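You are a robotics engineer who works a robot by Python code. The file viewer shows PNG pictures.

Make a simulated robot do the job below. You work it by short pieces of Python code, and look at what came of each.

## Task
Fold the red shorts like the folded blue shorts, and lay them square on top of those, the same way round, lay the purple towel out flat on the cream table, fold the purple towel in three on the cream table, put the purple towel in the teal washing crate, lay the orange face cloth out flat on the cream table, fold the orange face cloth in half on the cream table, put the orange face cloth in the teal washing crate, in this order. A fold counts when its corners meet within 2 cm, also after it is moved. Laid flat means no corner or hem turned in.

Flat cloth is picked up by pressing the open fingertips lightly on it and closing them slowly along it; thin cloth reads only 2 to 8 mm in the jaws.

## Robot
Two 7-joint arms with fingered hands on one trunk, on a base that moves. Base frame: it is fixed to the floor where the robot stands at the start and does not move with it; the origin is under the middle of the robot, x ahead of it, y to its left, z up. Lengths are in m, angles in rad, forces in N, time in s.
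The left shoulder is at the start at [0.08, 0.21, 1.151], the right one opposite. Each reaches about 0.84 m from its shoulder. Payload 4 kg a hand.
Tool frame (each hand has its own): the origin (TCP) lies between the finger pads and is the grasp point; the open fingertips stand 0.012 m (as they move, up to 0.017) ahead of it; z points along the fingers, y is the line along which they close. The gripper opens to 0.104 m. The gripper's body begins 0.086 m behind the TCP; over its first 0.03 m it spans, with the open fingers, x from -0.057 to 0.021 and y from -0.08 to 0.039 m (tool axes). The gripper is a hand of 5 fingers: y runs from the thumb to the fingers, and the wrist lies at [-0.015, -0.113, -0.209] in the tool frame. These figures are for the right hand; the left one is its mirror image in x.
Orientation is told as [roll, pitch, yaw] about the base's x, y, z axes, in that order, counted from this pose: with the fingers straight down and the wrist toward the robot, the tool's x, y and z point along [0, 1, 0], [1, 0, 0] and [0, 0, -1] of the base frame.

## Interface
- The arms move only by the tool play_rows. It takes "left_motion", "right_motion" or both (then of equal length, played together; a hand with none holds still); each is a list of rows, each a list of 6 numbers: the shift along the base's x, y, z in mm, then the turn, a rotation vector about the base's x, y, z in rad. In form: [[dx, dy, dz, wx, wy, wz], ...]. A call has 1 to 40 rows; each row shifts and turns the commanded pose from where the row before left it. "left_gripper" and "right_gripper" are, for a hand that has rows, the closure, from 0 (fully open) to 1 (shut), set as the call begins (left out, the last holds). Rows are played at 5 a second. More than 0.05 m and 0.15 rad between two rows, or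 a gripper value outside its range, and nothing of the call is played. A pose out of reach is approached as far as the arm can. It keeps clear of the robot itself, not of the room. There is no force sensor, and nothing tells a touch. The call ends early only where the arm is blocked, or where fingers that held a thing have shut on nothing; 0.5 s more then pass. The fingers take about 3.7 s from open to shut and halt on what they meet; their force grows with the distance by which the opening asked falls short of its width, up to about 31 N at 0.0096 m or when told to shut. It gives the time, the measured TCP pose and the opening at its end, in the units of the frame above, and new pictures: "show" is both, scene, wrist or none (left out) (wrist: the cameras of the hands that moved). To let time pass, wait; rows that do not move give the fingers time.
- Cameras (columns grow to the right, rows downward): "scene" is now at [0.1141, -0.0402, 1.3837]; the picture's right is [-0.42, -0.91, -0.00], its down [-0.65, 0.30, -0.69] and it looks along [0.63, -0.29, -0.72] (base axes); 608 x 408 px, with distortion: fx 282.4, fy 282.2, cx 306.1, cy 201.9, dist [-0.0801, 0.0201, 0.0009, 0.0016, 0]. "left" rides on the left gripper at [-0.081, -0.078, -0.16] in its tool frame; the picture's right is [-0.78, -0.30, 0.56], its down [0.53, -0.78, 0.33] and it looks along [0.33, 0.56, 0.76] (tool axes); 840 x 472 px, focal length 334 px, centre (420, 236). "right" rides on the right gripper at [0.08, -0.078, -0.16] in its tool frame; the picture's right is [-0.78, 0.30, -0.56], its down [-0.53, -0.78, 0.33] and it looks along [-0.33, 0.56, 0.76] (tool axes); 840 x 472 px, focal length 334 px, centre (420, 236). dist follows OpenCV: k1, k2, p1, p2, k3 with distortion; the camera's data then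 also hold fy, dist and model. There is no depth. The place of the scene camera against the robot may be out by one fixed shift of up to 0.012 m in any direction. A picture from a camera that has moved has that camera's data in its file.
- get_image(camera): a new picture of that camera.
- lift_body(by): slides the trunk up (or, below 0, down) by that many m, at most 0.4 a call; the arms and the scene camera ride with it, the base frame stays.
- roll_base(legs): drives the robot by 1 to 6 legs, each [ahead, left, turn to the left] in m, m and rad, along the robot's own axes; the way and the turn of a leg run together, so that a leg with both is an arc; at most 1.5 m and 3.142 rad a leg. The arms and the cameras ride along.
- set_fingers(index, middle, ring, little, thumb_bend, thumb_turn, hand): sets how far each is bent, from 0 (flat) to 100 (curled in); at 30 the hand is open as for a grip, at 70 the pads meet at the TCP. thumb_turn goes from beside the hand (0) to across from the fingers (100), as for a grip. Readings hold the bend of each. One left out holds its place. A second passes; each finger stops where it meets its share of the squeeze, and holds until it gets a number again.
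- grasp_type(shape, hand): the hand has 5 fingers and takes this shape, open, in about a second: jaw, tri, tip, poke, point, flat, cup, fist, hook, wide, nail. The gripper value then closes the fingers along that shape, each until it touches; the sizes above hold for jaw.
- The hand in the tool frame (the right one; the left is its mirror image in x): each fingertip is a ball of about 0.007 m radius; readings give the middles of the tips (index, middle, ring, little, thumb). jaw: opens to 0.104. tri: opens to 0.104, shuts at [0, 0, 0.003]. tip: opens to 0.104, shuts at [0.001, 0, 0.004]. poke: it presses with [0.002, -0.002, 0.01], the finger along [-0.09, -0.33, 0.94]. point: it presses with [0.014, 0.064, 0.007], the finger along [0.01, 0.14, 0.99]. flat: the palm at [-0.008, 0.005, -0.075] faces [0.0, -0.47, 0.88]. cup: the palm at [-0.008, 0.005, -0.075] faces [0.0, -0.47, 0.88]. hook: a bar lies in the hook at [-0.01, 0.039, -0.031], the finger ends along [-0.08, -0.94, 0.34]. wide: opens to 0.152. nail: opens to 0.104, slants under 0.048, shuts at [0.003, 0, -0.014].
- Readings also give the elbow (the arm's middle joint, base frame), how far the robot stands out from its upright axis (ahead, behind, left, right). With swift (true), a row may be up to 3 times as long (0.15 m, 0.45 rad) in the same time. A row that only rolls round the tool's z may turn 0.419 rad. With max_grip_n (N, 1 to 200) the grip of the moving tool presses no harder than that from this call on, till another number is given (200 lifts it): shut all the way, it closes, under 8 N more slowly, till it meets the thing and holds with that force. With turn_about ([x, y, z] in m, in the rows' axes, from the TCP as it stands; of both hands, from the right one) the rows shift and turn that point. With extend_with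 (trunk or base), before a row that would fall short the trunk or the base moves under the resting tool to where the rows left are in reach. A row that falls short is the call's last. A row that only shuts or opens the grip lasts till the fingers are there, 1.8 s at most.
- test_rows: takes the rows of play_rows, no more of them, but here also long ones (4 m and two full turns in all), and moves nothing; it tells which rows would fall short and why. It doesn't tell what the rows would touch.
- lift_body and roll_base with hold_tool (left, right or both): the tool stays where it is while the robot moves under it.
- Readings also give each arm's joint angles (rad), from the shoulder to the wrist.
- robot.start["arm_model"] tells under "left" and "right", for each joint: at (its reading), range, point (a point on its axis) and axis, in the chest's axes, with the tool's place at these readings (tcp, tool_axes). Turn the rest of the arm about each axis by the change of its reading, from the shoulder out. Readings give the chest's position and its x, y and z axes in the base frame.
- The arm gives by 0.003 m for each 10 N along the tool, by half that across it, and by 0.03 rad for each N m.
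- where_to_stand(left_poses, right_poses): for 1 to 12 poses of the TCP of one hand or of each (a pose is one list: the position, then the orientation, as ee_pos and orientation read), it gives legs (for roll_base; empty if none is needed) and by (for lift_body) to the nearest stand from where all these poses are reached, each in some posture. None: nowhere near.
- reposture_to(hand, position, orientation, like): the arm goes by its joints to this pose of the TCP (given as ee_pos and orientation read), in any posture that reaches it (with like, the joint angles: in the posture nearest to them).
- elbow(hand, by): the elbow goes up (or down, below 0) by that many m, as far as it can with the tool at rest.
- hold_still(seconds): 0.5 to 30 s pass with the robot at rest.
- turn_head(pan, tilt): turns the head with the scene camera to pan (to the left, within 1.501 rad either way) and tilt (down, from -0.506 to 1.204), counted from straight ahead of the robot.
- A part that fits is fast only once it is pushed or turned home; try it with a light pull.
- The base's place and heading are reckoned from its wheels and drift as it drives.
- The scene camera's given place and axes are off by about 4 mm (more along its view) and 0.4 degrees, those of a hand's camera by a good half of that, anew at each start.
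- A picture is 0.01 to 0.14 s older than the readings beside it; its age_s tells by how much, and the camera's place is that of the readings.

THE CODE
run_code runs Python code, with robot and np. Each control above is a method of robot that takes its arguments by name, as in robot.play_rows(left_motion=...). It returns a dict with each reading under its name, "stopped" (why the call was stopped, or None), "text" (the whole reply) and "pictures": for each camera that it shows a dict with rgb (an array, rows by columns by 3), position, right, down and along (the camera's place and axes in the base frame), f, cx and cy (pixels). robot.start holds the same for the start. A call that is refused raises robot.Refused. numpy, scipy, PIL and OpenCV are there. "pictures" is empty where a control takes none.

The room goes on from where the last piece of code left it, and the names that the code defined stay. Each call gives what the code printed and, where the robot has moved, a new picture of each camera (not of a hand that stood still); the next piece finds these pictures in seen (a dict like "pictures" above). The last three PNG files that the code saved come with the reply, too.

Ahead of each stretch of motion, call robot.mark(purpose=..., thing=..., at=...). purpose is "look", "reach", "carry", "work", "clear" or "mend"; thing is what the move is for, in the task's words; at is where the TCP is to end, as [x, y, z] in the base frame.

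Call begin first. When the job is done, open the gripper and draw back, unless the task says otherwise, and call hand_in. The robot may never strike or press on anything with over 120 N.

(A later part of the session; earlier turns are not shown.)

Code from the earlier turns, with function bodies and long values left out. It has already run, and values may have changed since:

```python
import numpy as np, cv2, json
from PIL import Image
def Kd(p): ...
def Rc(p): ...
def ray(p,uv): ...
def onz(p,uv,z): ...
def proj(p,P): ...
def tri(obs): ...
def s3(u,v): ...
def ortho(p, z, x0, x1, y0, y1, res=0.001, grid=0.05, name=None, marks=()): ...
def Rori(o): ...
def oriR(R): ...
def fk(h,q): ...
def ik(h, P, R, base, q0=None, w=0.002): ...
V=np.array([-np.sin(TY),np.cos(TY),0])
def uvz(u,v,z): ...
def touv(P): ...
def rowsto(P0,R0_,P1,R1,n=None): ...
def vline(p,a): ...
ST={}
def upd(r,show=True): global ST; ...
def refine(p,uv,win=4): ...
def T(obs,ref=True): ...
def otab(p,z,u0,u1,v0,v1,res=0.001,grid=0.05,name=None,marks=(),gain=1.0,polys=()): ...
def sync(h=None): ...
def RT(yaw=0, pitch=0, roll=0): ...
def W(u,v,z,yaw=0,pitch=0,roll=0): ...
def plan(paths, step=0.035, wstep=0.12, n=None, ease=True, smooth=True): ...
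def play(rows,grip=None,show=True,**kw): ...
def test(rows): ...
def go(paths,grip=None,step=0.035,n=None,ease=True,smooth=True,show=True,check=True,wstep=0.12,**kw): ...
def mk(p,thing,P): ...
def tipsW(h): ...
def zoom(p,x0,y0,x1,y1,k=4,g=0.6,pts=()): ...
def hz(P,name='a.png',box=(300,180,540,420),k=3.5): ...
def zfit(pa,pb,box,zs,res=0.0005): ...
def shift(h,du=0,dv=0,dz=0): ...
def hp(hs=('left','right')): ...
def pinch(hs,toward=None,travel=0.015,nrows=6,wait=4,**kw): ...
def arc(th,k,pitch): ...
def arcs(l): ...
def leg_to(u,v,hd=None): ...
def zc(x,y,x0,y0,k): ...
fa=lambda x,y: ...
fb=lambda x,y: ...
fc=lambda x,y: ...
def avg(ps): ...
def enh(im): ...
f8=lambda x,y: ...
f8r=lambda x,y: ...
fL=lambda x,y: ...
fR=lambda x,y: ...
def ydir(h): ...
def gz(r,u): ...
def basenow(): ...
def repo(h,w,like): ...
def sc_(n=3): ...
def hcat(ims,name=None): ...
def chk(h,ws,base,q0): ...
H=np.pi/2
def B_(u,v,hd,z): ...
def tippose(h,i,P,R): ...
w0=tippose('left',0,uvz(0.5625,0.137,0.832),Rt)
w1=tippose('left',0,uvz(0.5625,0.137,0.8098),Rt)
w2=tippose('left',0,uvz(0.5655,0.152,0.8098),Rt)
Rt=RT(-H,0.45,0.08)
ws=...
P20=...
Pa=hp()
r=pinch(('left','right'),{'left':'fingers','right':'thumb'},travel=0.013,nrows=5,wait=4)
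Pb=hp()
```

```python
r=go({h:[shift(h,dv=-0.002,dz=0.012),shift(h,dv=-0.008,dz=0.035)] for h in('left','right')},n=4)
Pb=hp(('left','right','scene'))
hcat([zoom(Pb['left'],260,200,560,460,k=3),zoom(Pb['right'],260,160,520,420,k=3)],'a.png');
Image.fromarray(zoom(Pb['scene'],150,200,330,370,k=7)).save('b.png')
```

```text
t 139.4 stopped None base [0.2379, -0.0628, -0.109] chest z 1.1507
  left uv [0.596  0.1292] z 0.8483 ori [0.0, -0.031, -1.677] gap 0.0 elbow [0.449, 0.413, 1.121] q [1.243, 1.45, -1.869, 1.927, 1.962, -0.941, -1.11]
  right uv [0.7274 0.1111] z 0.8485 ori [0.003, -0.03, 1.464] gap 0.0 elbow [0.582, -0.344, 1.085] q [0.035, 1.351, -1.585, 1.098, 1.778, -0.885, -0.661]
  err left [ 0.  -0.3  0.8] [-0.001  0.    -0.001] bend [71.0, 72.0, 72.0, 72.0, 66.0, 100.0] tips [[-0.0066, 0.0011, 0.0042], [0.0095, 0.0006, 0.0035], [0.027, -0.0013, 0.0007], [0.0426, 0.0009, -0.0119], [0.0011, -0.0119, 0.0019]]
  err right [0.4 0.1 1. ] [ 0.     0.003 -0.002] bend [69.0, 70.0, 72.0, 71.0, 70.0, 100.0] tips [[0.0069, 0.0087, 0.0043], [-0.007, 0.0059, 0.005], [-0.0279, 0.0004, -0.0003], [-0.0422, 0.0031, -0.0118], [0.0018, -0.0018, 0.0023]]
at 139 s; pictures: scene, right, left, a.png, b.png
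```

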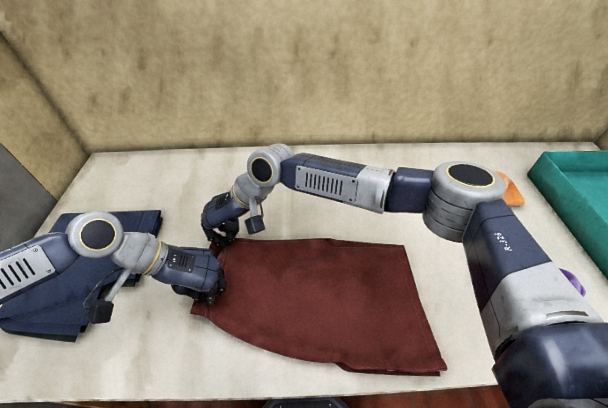

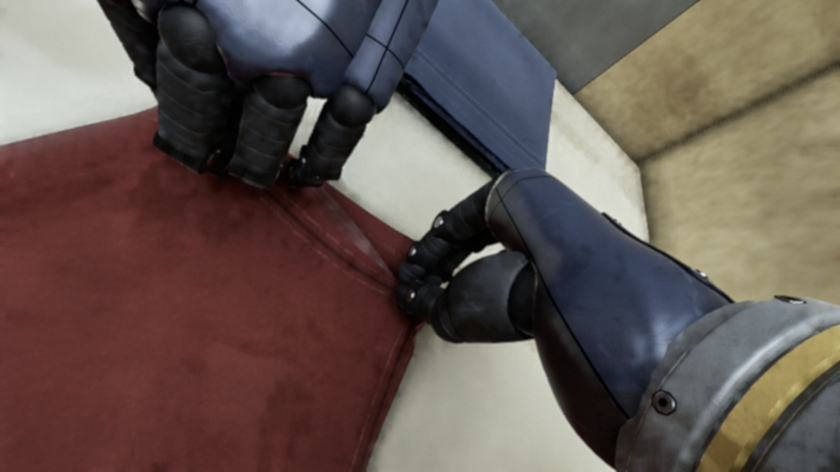

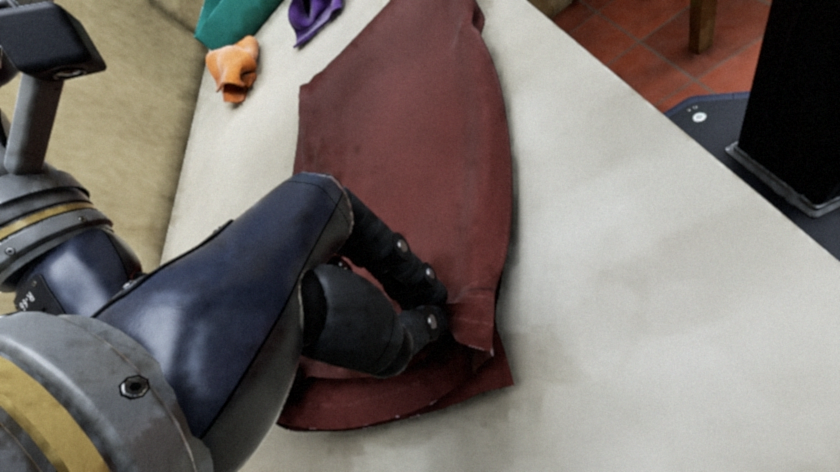

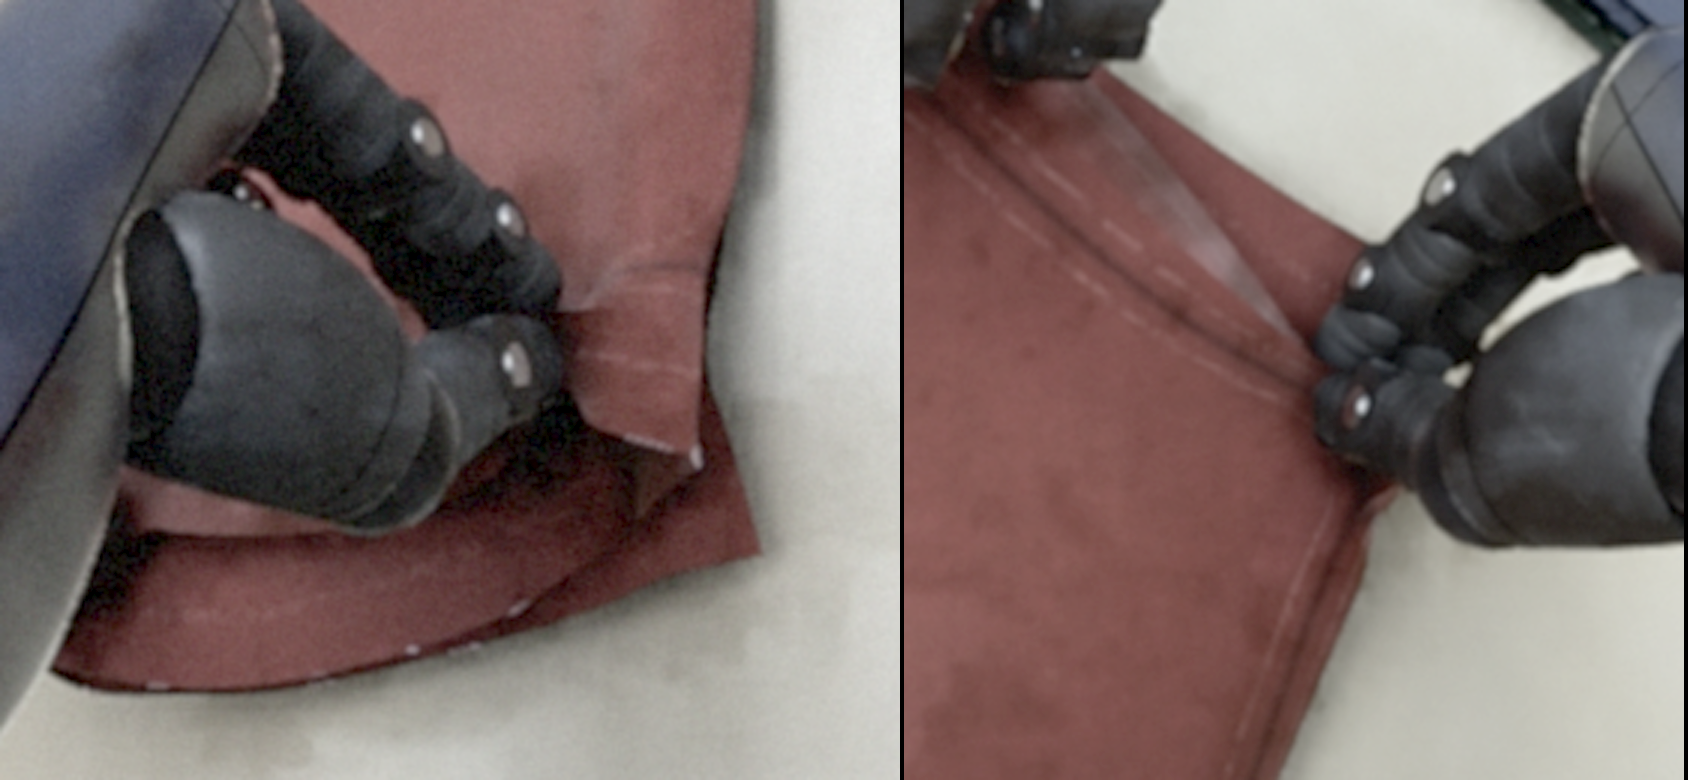

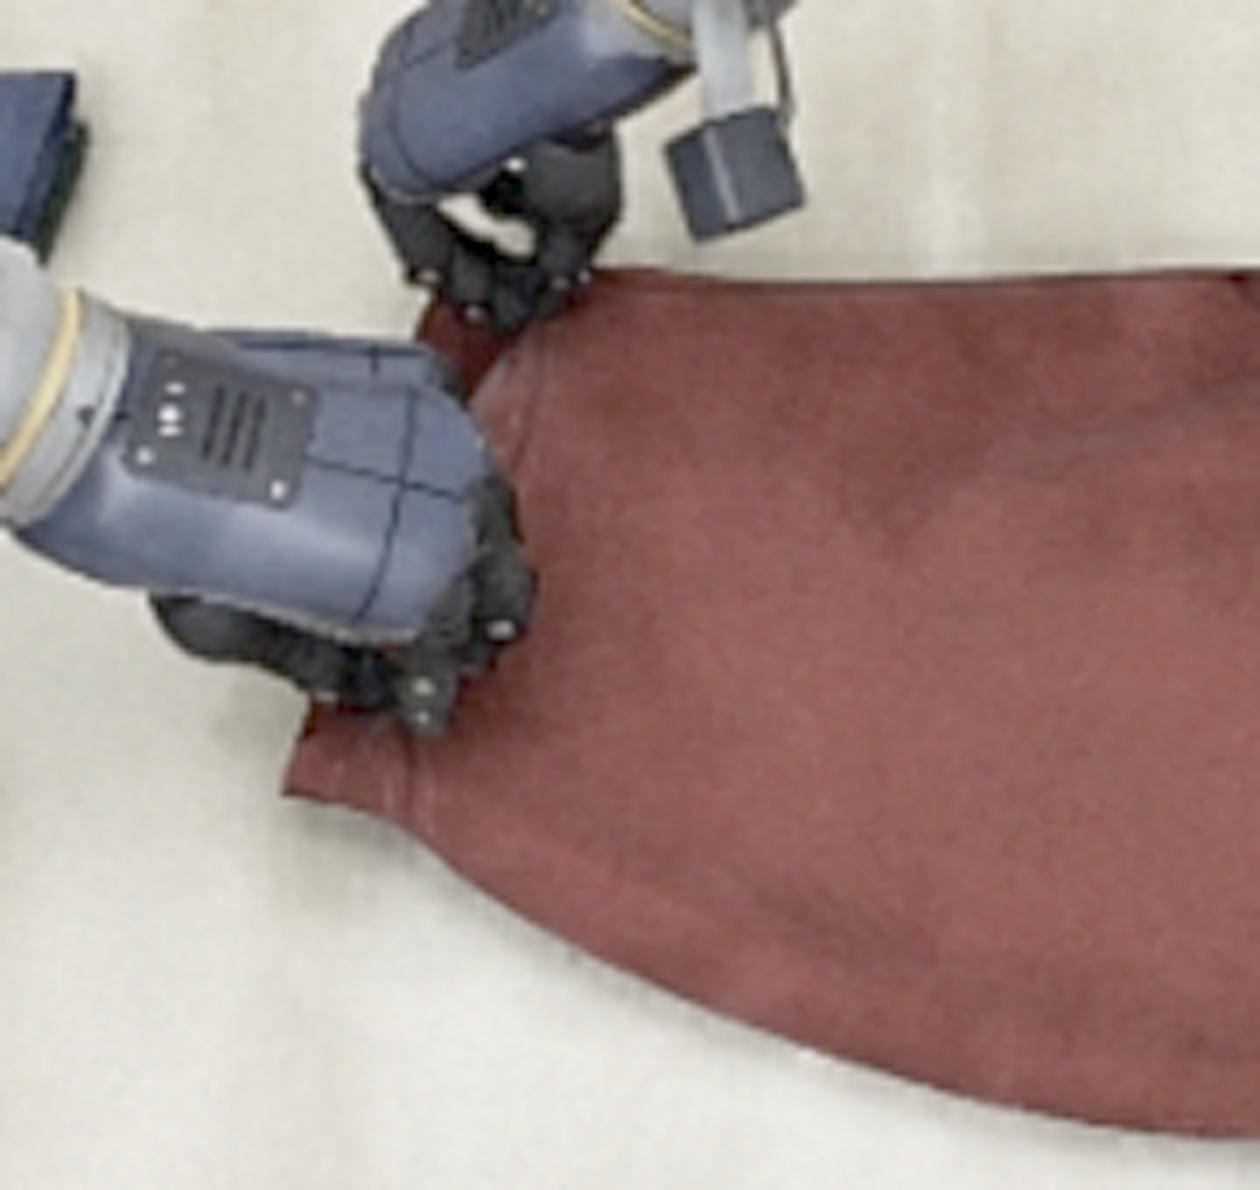

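```python
mk('mend','red shorts',uvz(0.62,0.137,0.822))
r=go({'left':[W(0.61,0.13,0.858,-H,0,-0.03),W(0.628,0.134,0.85,-H,0,-0.03),W(0.623,0.138,0.822,-H,0,-0.03)],
      'right':[W(0.74,0.113,0.856,H,0,0.03),W(0.753,0.117,0.848,H,0,0.03),W(0.749,0.12,0.823,H,0,0.03)]},step=0.014)
Pa=hp(('left','right','scene'))
hcat([zoom(Pa['left'],260,200,560,460,k=3),zoom(Pa['right'],260,160,520,420,k=3)],'a.png');
otab(Pa['left'],0.804,0.5,0.8,0.02,0.25,res=0.0004,gain=1.5,name='b.png');
```

```text
t 141.3 stopped None base [0.238, -0.0629, -0.109] chest z 1.1505
  left uv [0.6231 0.1373] z 0.823 ori [0.0, -0.033, -1.676] gap 0.0 elbow [0.464, 0.405, 1.106] q [1.185, 1.4, -1.894, 1.787, 1.976, -0.948, -1.199]
  right uv [0.7494 0.1199] z 0.8235 ori [0.002, -0.03, 1.466] gap 0.0 elbow [0.581, -0.321, 1.068] q [-0.044, 1.295, -1.539, 0.925, 1.794, -0.897, -0.785]
  err left [ 0.1 -0.7  1. ] [-0.003  0.    -0.   ] bend [71.0, 72.0, 72.0, 72.0, 66.0, 100.0] tips [[-0.0066, 0.0011, 0.0042], [0.0095, 0.0006, 0.0035], [0.027, -0.0013, 0.0007], [0.0426, 0.0009, -0.0119], [0.0011, -0.0119, 0.0019]]
  err right [ 0.3 -0.1  0.5] [0.    0.002 0.   ] bend [69.0, 70.0, 72.0, 71.0, 70.0, 100.0] tips [[0.0069, 0.0087, 0.0043], [-0.007, 0.0059, 0.005], [-0.0279, 0.0004, -0.0003], [-0.0422, 0.0031, -0.0118], [0.0018, -0.0018, 0.0023]]
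at 141 s; pictures: scene, right, left, a.png, b.png
```

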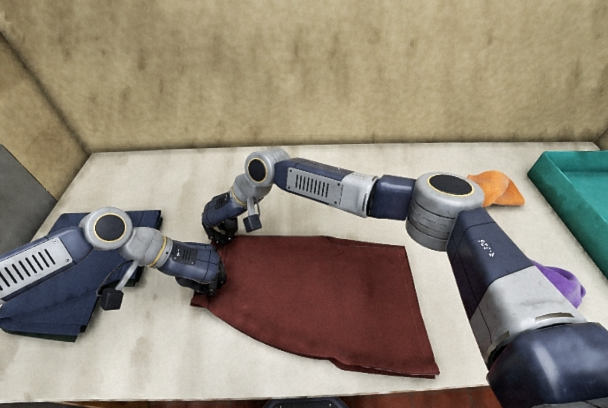

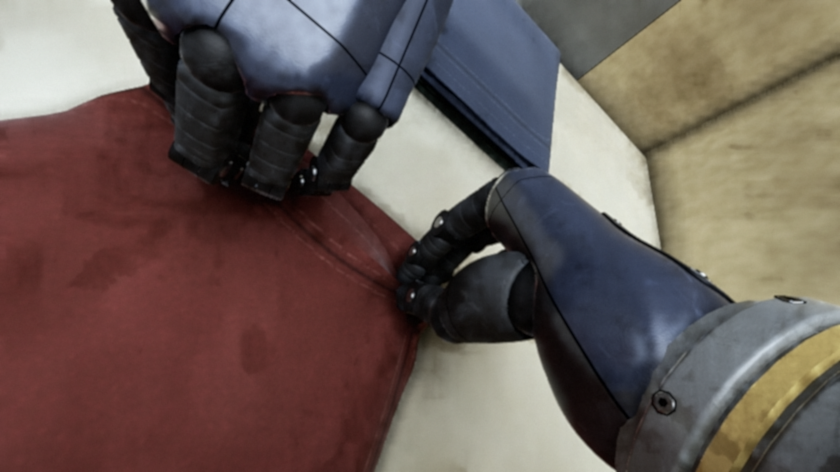

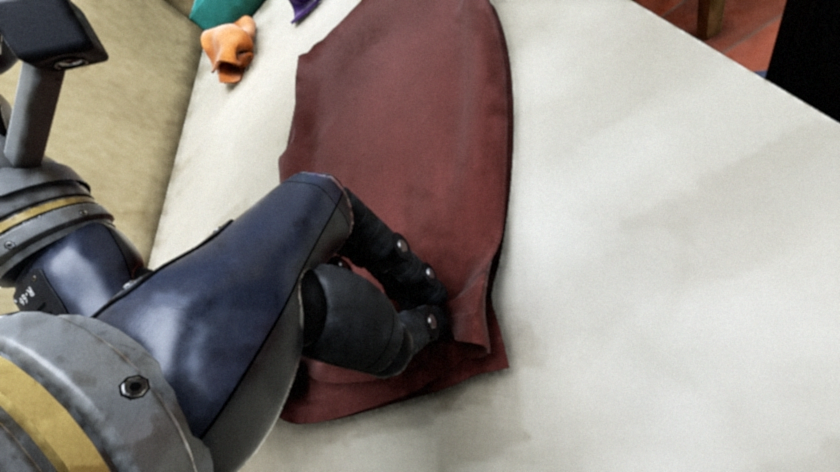

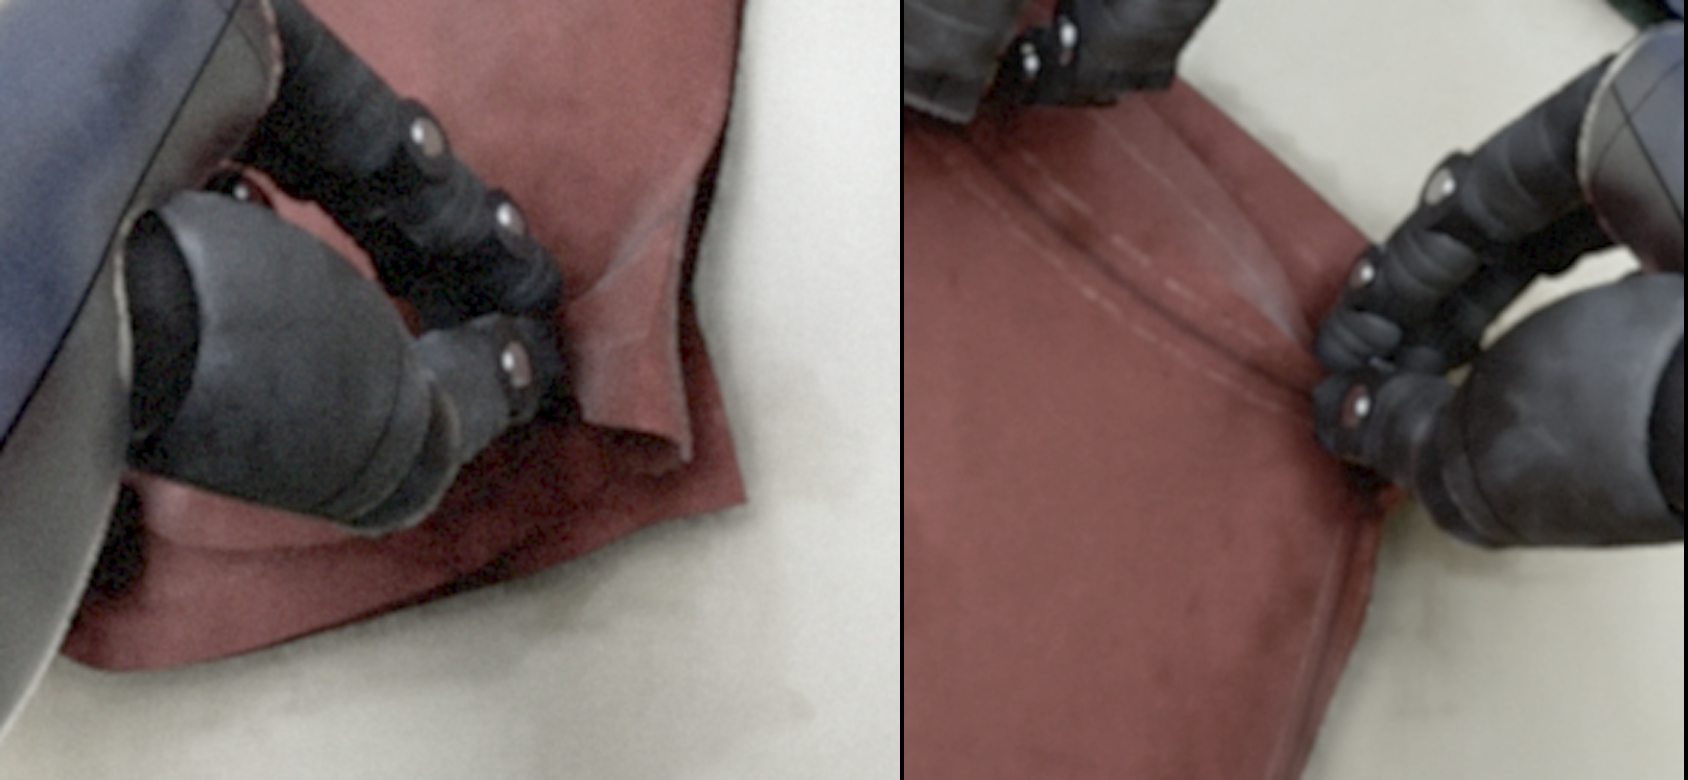

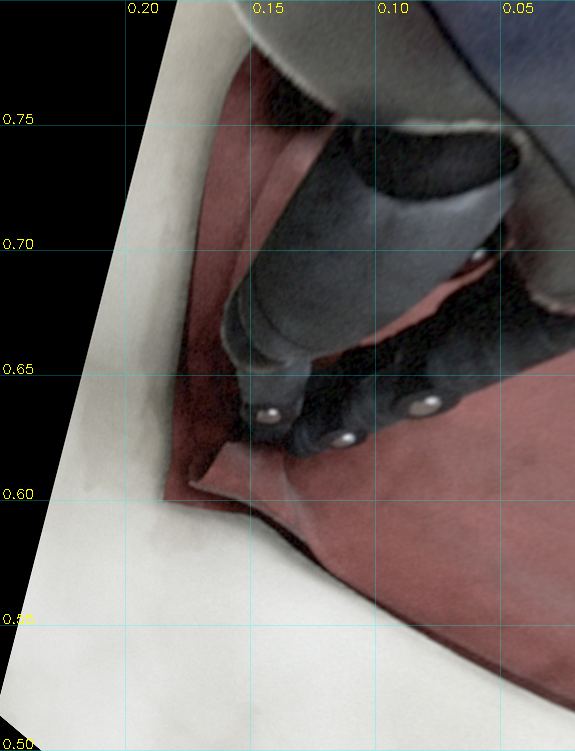

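```python
r=play({h:[list(np.r_[V*3,0,0,0])]*4+[[0,0,4,0,0,0]] for h in('left','right')},{'left':0.68,'right':0.68},show=False)
r=go({'left':[shift('left',dz=0.02),W(0.61,0.165,0.865,-0.9,0.03)],'right':[shift('right',dz=0.02),W(0.755,0.125,0.865,0.9,0.03)]},step=0.02)
Pa=hp(('left','right','scene'))
hcat([otab(Pa['left'],0.804,0.5,0.82,0.02,0.25,res=0.0004,gain=1.5),otab(Pa['right'],0.804,0.5,0.82,0.02,0.25,res=0.0004,gain=1.5)],'a.png');
otab(Pa['scene'],0.806,0.40,0.82,-0.38,0.22,res=0.0005,gain=1.5,name='b.png');
```

```text
t 144.9 stopped None base [0.238, -0.0629, -0.109] chest z 1.1515
  left uv [0.6102 0.1646] z 0.8657 ori [0.019, -0.023, -1.009] gap 0.0329 elbow [0.405, 0.424, 1.199] q [1.398, 1.7, -2.011, 2.149, 1.599, -0.473, -0.276]
  right uv [0.7556 0.1251] z 0.8653 ori [-0.021, -0.021, 0.796] gap 0.0353 elbow [0.593, -0.323, 1.15] q [-0.04, 1.548, -1.831, 1.246, 1.257, -0.724, 0.578]
  err left [ 0.2 -0.5  0.7] [-0.006  0.001 -0.004] bend [58.0, 57.0, 57.0, 58.0, 58.0, 100.0] tips [[-0.0063, 0.0231, 0.0036], [0.0104, 0.0244, 0.0038], [0.0265, 0.0239, -0.0004], [0.0418, 0.0256, -0.0121], [0.0001, -0.025, 0.0032]]
  err right [0.6 0.  0.3] [0.003 0.    0.001] bend [57.0, 57.0, 57.0, 58.0, 56.0, 100.0] tips [[0.0062, 0.0244, 0.004], [-0.0114, 0.024, 0.0039], [-0.0274, 0.0246, -0.0005], [-0.0415, 0.0267, -0.0122], [-0.0003, -0.0248, 0.0031]]
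at 145 s; pictures: scene, right, left, a.png, b.png
```

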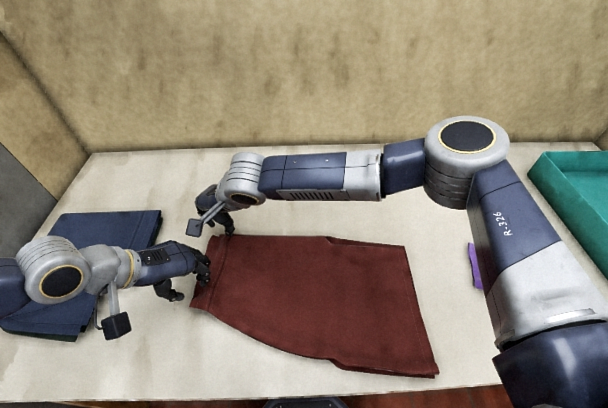

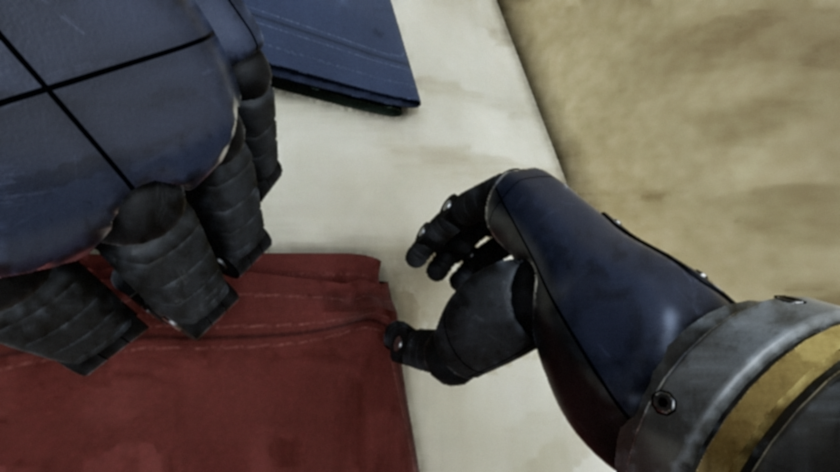

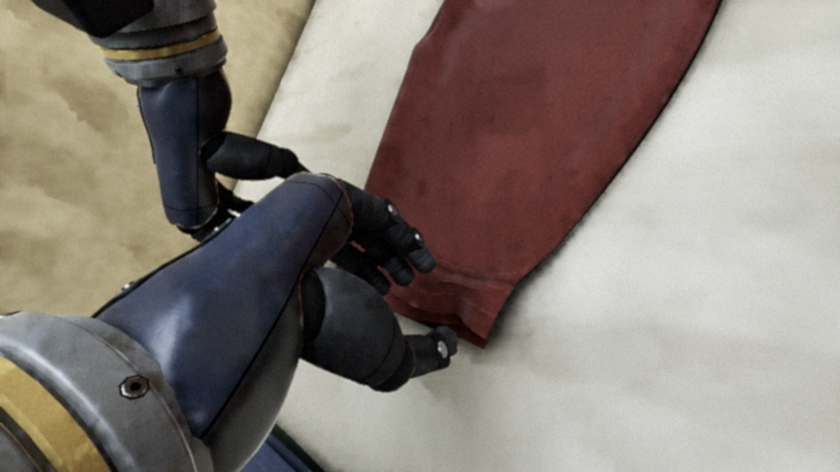

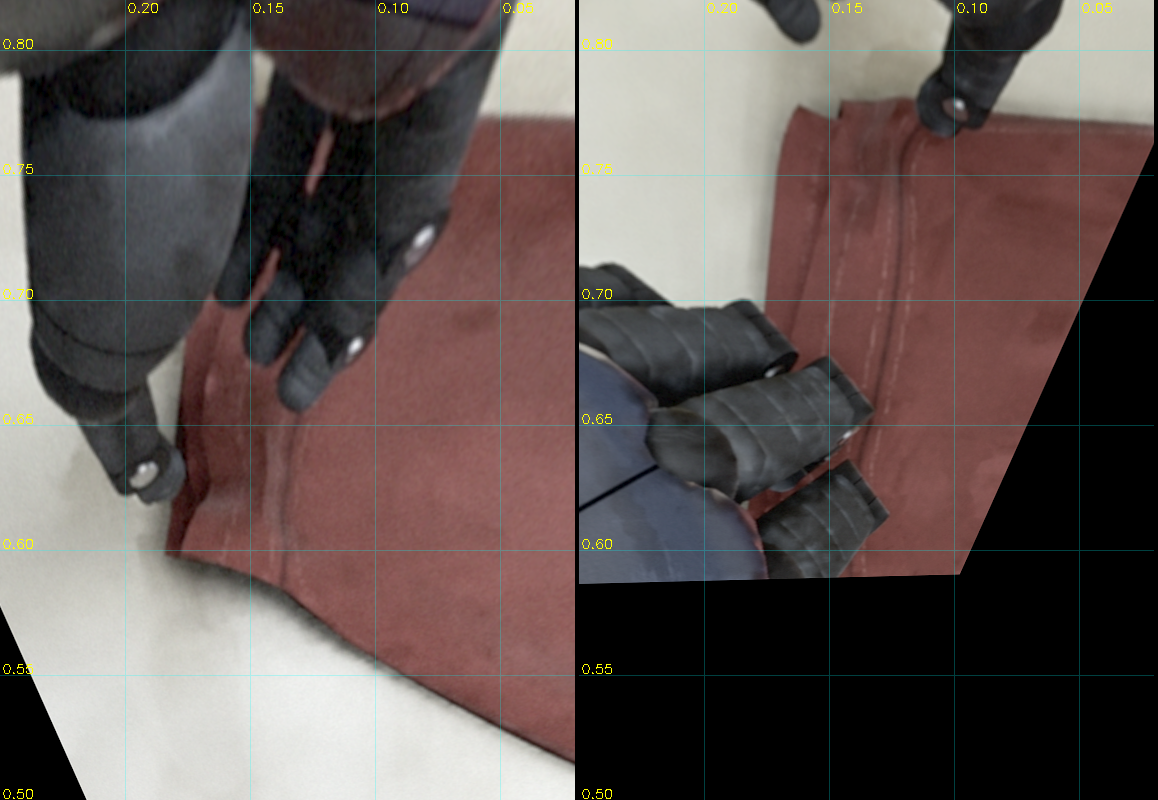

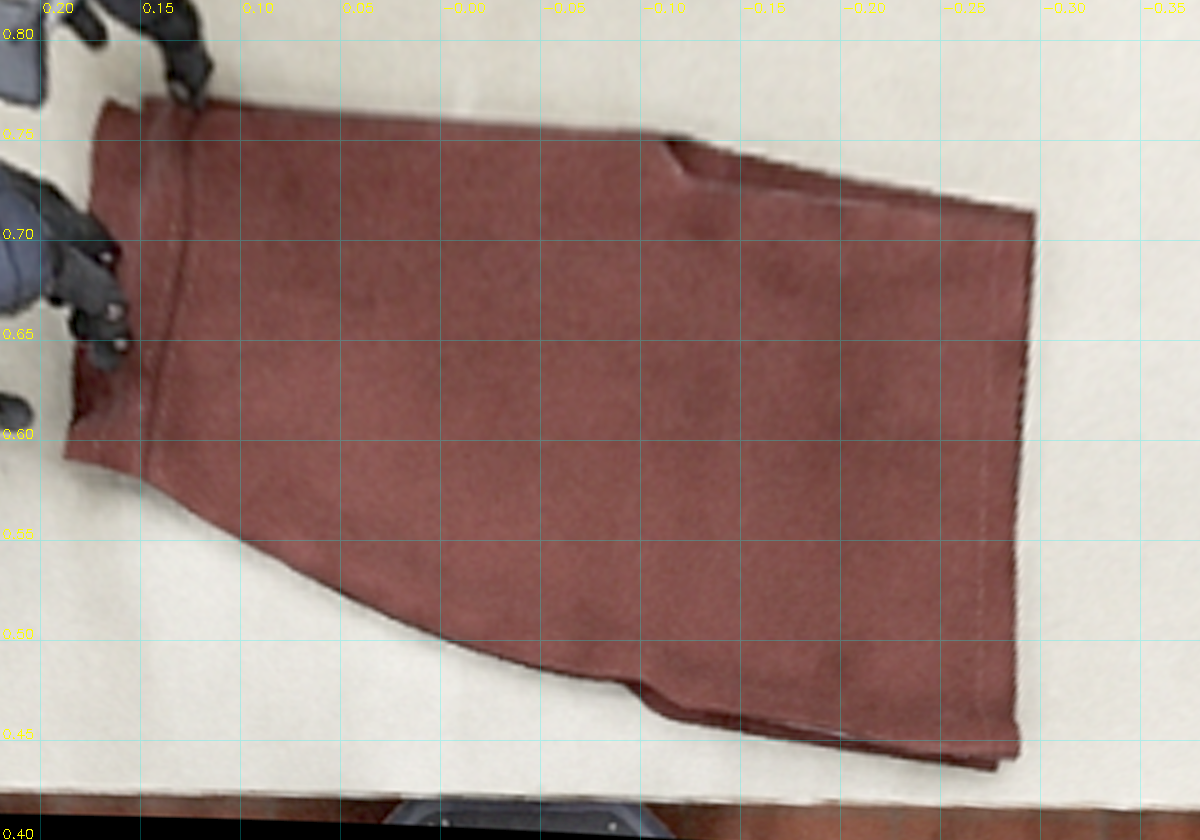

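```python
mk('reach','red shorts',uvz(0.743,0.1375,0.812))
r=go({'left':[W(0.606,0.166,0.845,-H-0.08,0,-0.04),W(0.606,0.1655,0.822,-H-0.08,0,-0.04),W(0.606,0.1655,0.812,-H-0.08,0,-0.04)],'right':[W(0.743,0.136,0.85,H-0.08,0,0.02),W(0.743,0.1365,0.824,H-0.08,0,0.02),W(0.743,0.1365,0.8125,H-0.08,0,0.02)]},step=0.013,wstep=0.14)
Pa=hp()
hcat([zoom(Pa['left'],360,220,540,400,k=4),zoom(Pa['right'],300,200,480,380,k=4)],'a.png');
hcat([otab(Pa['left'],0.804,0.55,0.7,0.1,0.22,res=0.0002,gain=1.6),otab(Pa['right'],0.804,0.65,0.8,0.08,0.2,res=0.0002,gain=1.6)],'b.png');
```

```text
t 147.4 stopped None base [0.2379, -0.0629, -0.109] chest z 1.1511
  left uv [0.6057 0.1643] z 0.8148 ori [0.005, -0.045, -1.751] gap 0.0329 elbow [0.44, 0.414, 1.1009] q [1.271, 1.379, -1.915, 1.766, 2.014, -1.028, -1.377]
  right uv [0.7433 0.1368] z 0.8154 ori [0.003, -0.021, 1.384] gap 0.0353 elbow [0.585, -0.31, 1.076] q [-0.084, 1.312, -1.616, 0.932, 1.773, -0.805, -0.639]
  err left [-0.4 -1.2  2.8] [-0.005 -0.001  0.005] bend [58.0, 58.0, 57.0, 58.0, 58.0, 100.0] tips [[-0.0063, 0.0231, 0.0036], [0.0114, 0.0225, 0.0031], [0.0265, 0.0239, -0.0004], [0.0418, 0.0256, -0.0121], [0.0001, -0.025, 0.0032]]
  err right [0.3 0.2 2.9] [ 0.001  0.001 -0.002] bend [57.0, 57.0, 58.0, 59.0, 56.0, 100.0] tips [[0.0062, 0.0244, 0.004], [-0.0114, 0.024, 0.0039], [-0.0269, 0.0226, -0.0001], [-0.0422, 0.0254, -0.0131], [0.0, -0.0241, 0.0026]]
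at 147 s; pictures: scene, right, left, a.png, b.png
```

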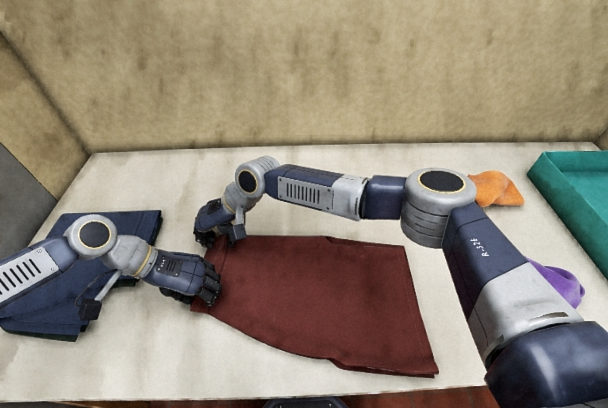

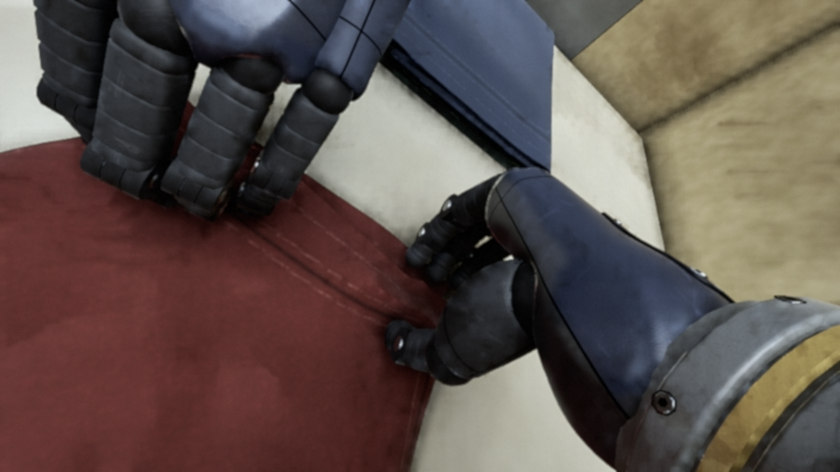

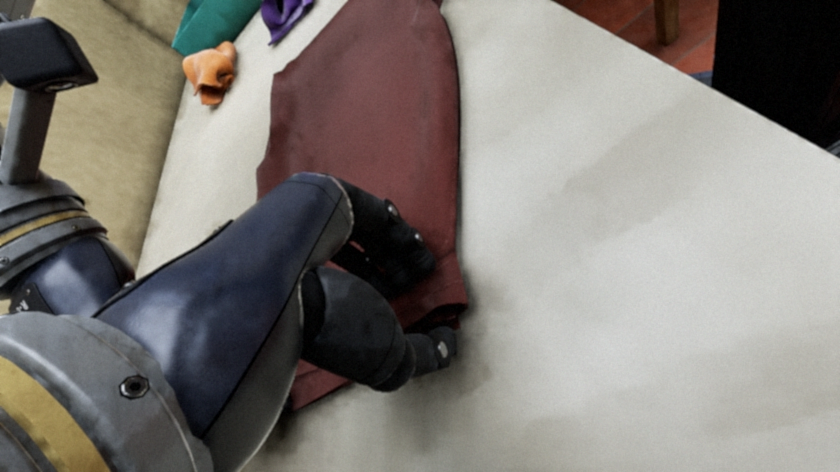

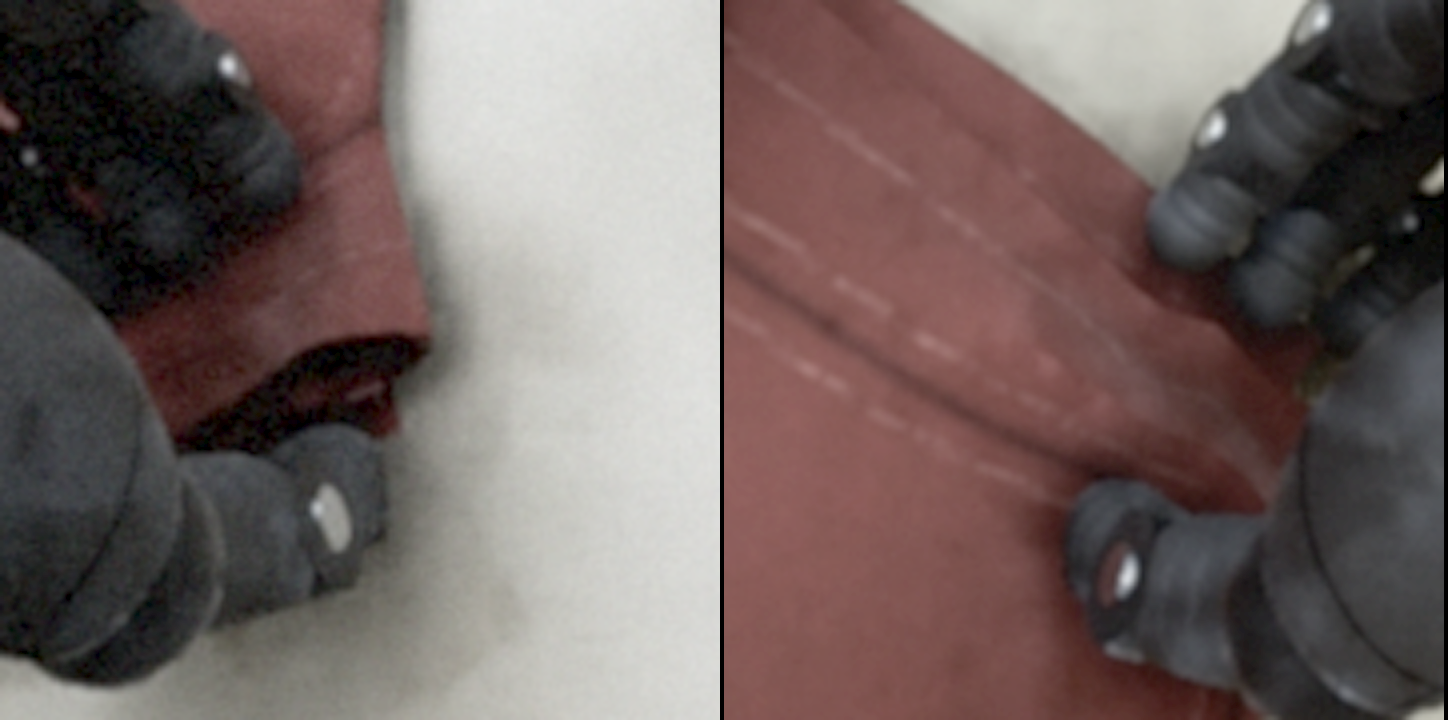

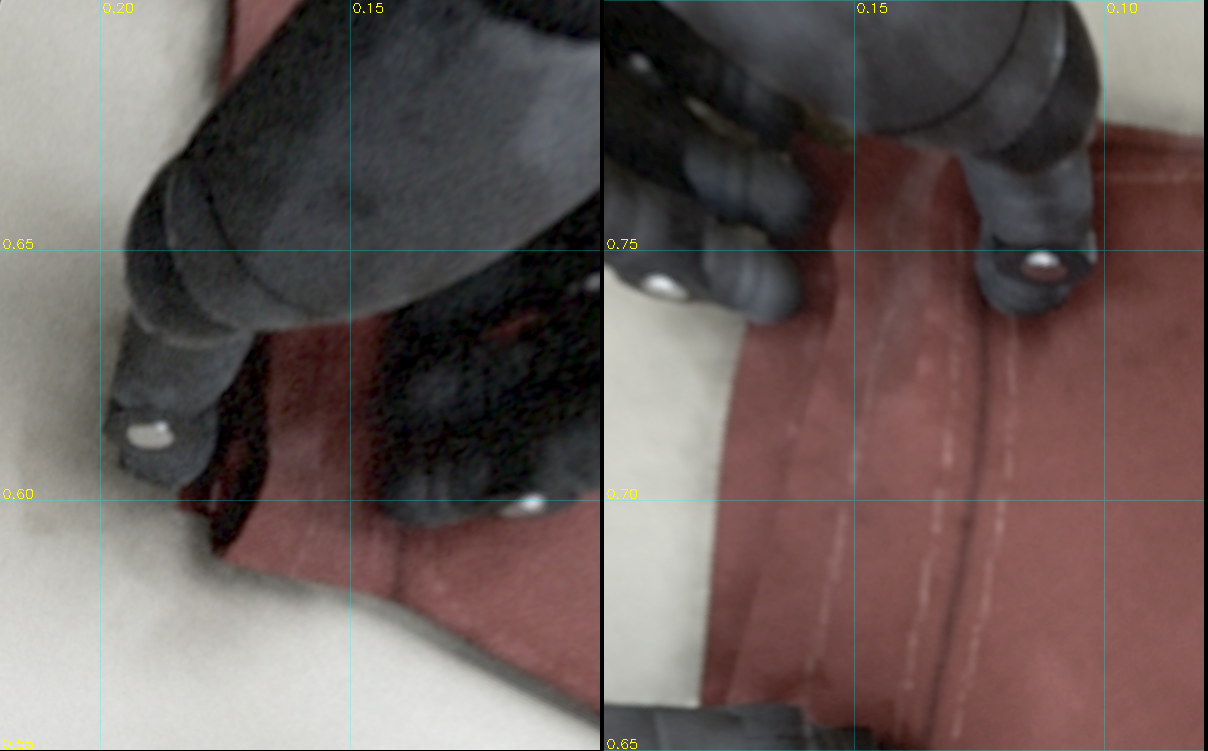

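```python
r=pinch(('left','right'),{'left':'fingers','right':'thumb'},travel=0.016,nrows=6,wait=4)
Pa=hp()
r=go({h:[shift(h,dv=-0.002,dz=0.012),shift(h,dv=-0.008,dz=0.035)] for h in('left','right')},n=4)
Pb=hp(('left','right','scene'))
hcat([zoom(Pa['left'],260,200,560,460,k=3),zoom(Pa['right'],260,160,520,420,k=3)],'a.png');
hcat([zoom(Pb['left'],260,200,560,460,k=3),zoom(Pb['right'],260,160,520,420,k=3)],'b.png');
Image.fromarray(zoom(Pb['scene'],150,200,330,370,k=6)).save('c.png')
```

```text
t 149.9 stopped None base [0.238, -0.0629, -0.109] chest z 1.1509
  left uv [0.6052 0.1489] z 0.8157 ori [0.005, -0.044, -1.751] gap 0.0 elbow [0.451, 0.41, 1.103] q [1.234, 1.388, -1.923, 1.791, 2.004, -0.986, -1.326]
  right uv [0.7406 0.121 ] z 0.815 ori [0.003, -0.023, 1.384] gap 0.0056 elbow [0.582, -0.327, 1.073] q [-0.024, 1.306, -1.621, 0.997, 1.758, -0.805, -0.632]
  err left [ 0.4 -0.7  3.7] [-0.004 -0.001  0.005] bend [70.0, 71.0, 71.0, 72.0, 70.0, 100.0] tips [[-0.0056, 0.0043, 0.0044], [0.0107, 0.0047, 0.0029], [0.0273, -0.0004, 0.0011], [0.0425, 0.002, -0.0132], [0.0012, -0.0083, 0.0027]]
  err right [-1.1  0.6  2.5] [ 0.003  0.001 -0.002] bend [64.0, 69.0, 70.0, 71.0, 71.0, 100.0] tips [[0.0066, 0.0129, 0.0046], [-0.0121, 0.009, 0.003], [-0.0267, 0.0049, 0.0012], [-0.0428, 0.0067, -0.0125], [0.0006, 0.0026, -0.0016]]
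t 151.2 stopped None base [0.238, -0.0629, -0.109] chest z 1.1501
  left uv [0.6046 0.1409] z 0.8478 ori [0.003, -0.04, -1.752] gap 0.0 elbow [0.454, 0.411, 1.123] q [1.223, 1.461, -1.861, 1.852, 2.044, -1.007, -1.251]
  right uv [0.7414 0.1128] z 0.8474 ori [0.004, -0.019, 1.384] gap 0.0053 elbow [0.584, -0.34, 1.093] q [0.017, 1.375, -1.616, 1.066, 1.772, -0.848, -0.581]
  err left [-0.2 -0.6  0.8] [-0.     0.     0.004] bend [70.0, 71.0, 71.0, 72.0, 70.0, 100.0] tips [[-0.0056, 0.0043, 0.0044], [0.0107, 0.0047, 0.0029], [0.0268, 0.0007, 0.0009], [0.0425, 0.002, -0.0132], [0.0012, -0.0083, 0.0027]]
  err right [-0.3  0.3 -0.1] [-0.     0.003 -0.002] bend [64.0, 69.0, 70.0, 71.0, 71.0, 100.0] tips [[0.006, 0.0138, 0.0047], [-0.0109, 0.0102, 0.0033], [-0.0267, 0.0049, 0.0012], [-0.0429, 0.0056, -0.0123], [0.0006, 0.0026, -0.0016]]
at 151 s; pictures: scene, right, left, a.png, b.png, c.png
```

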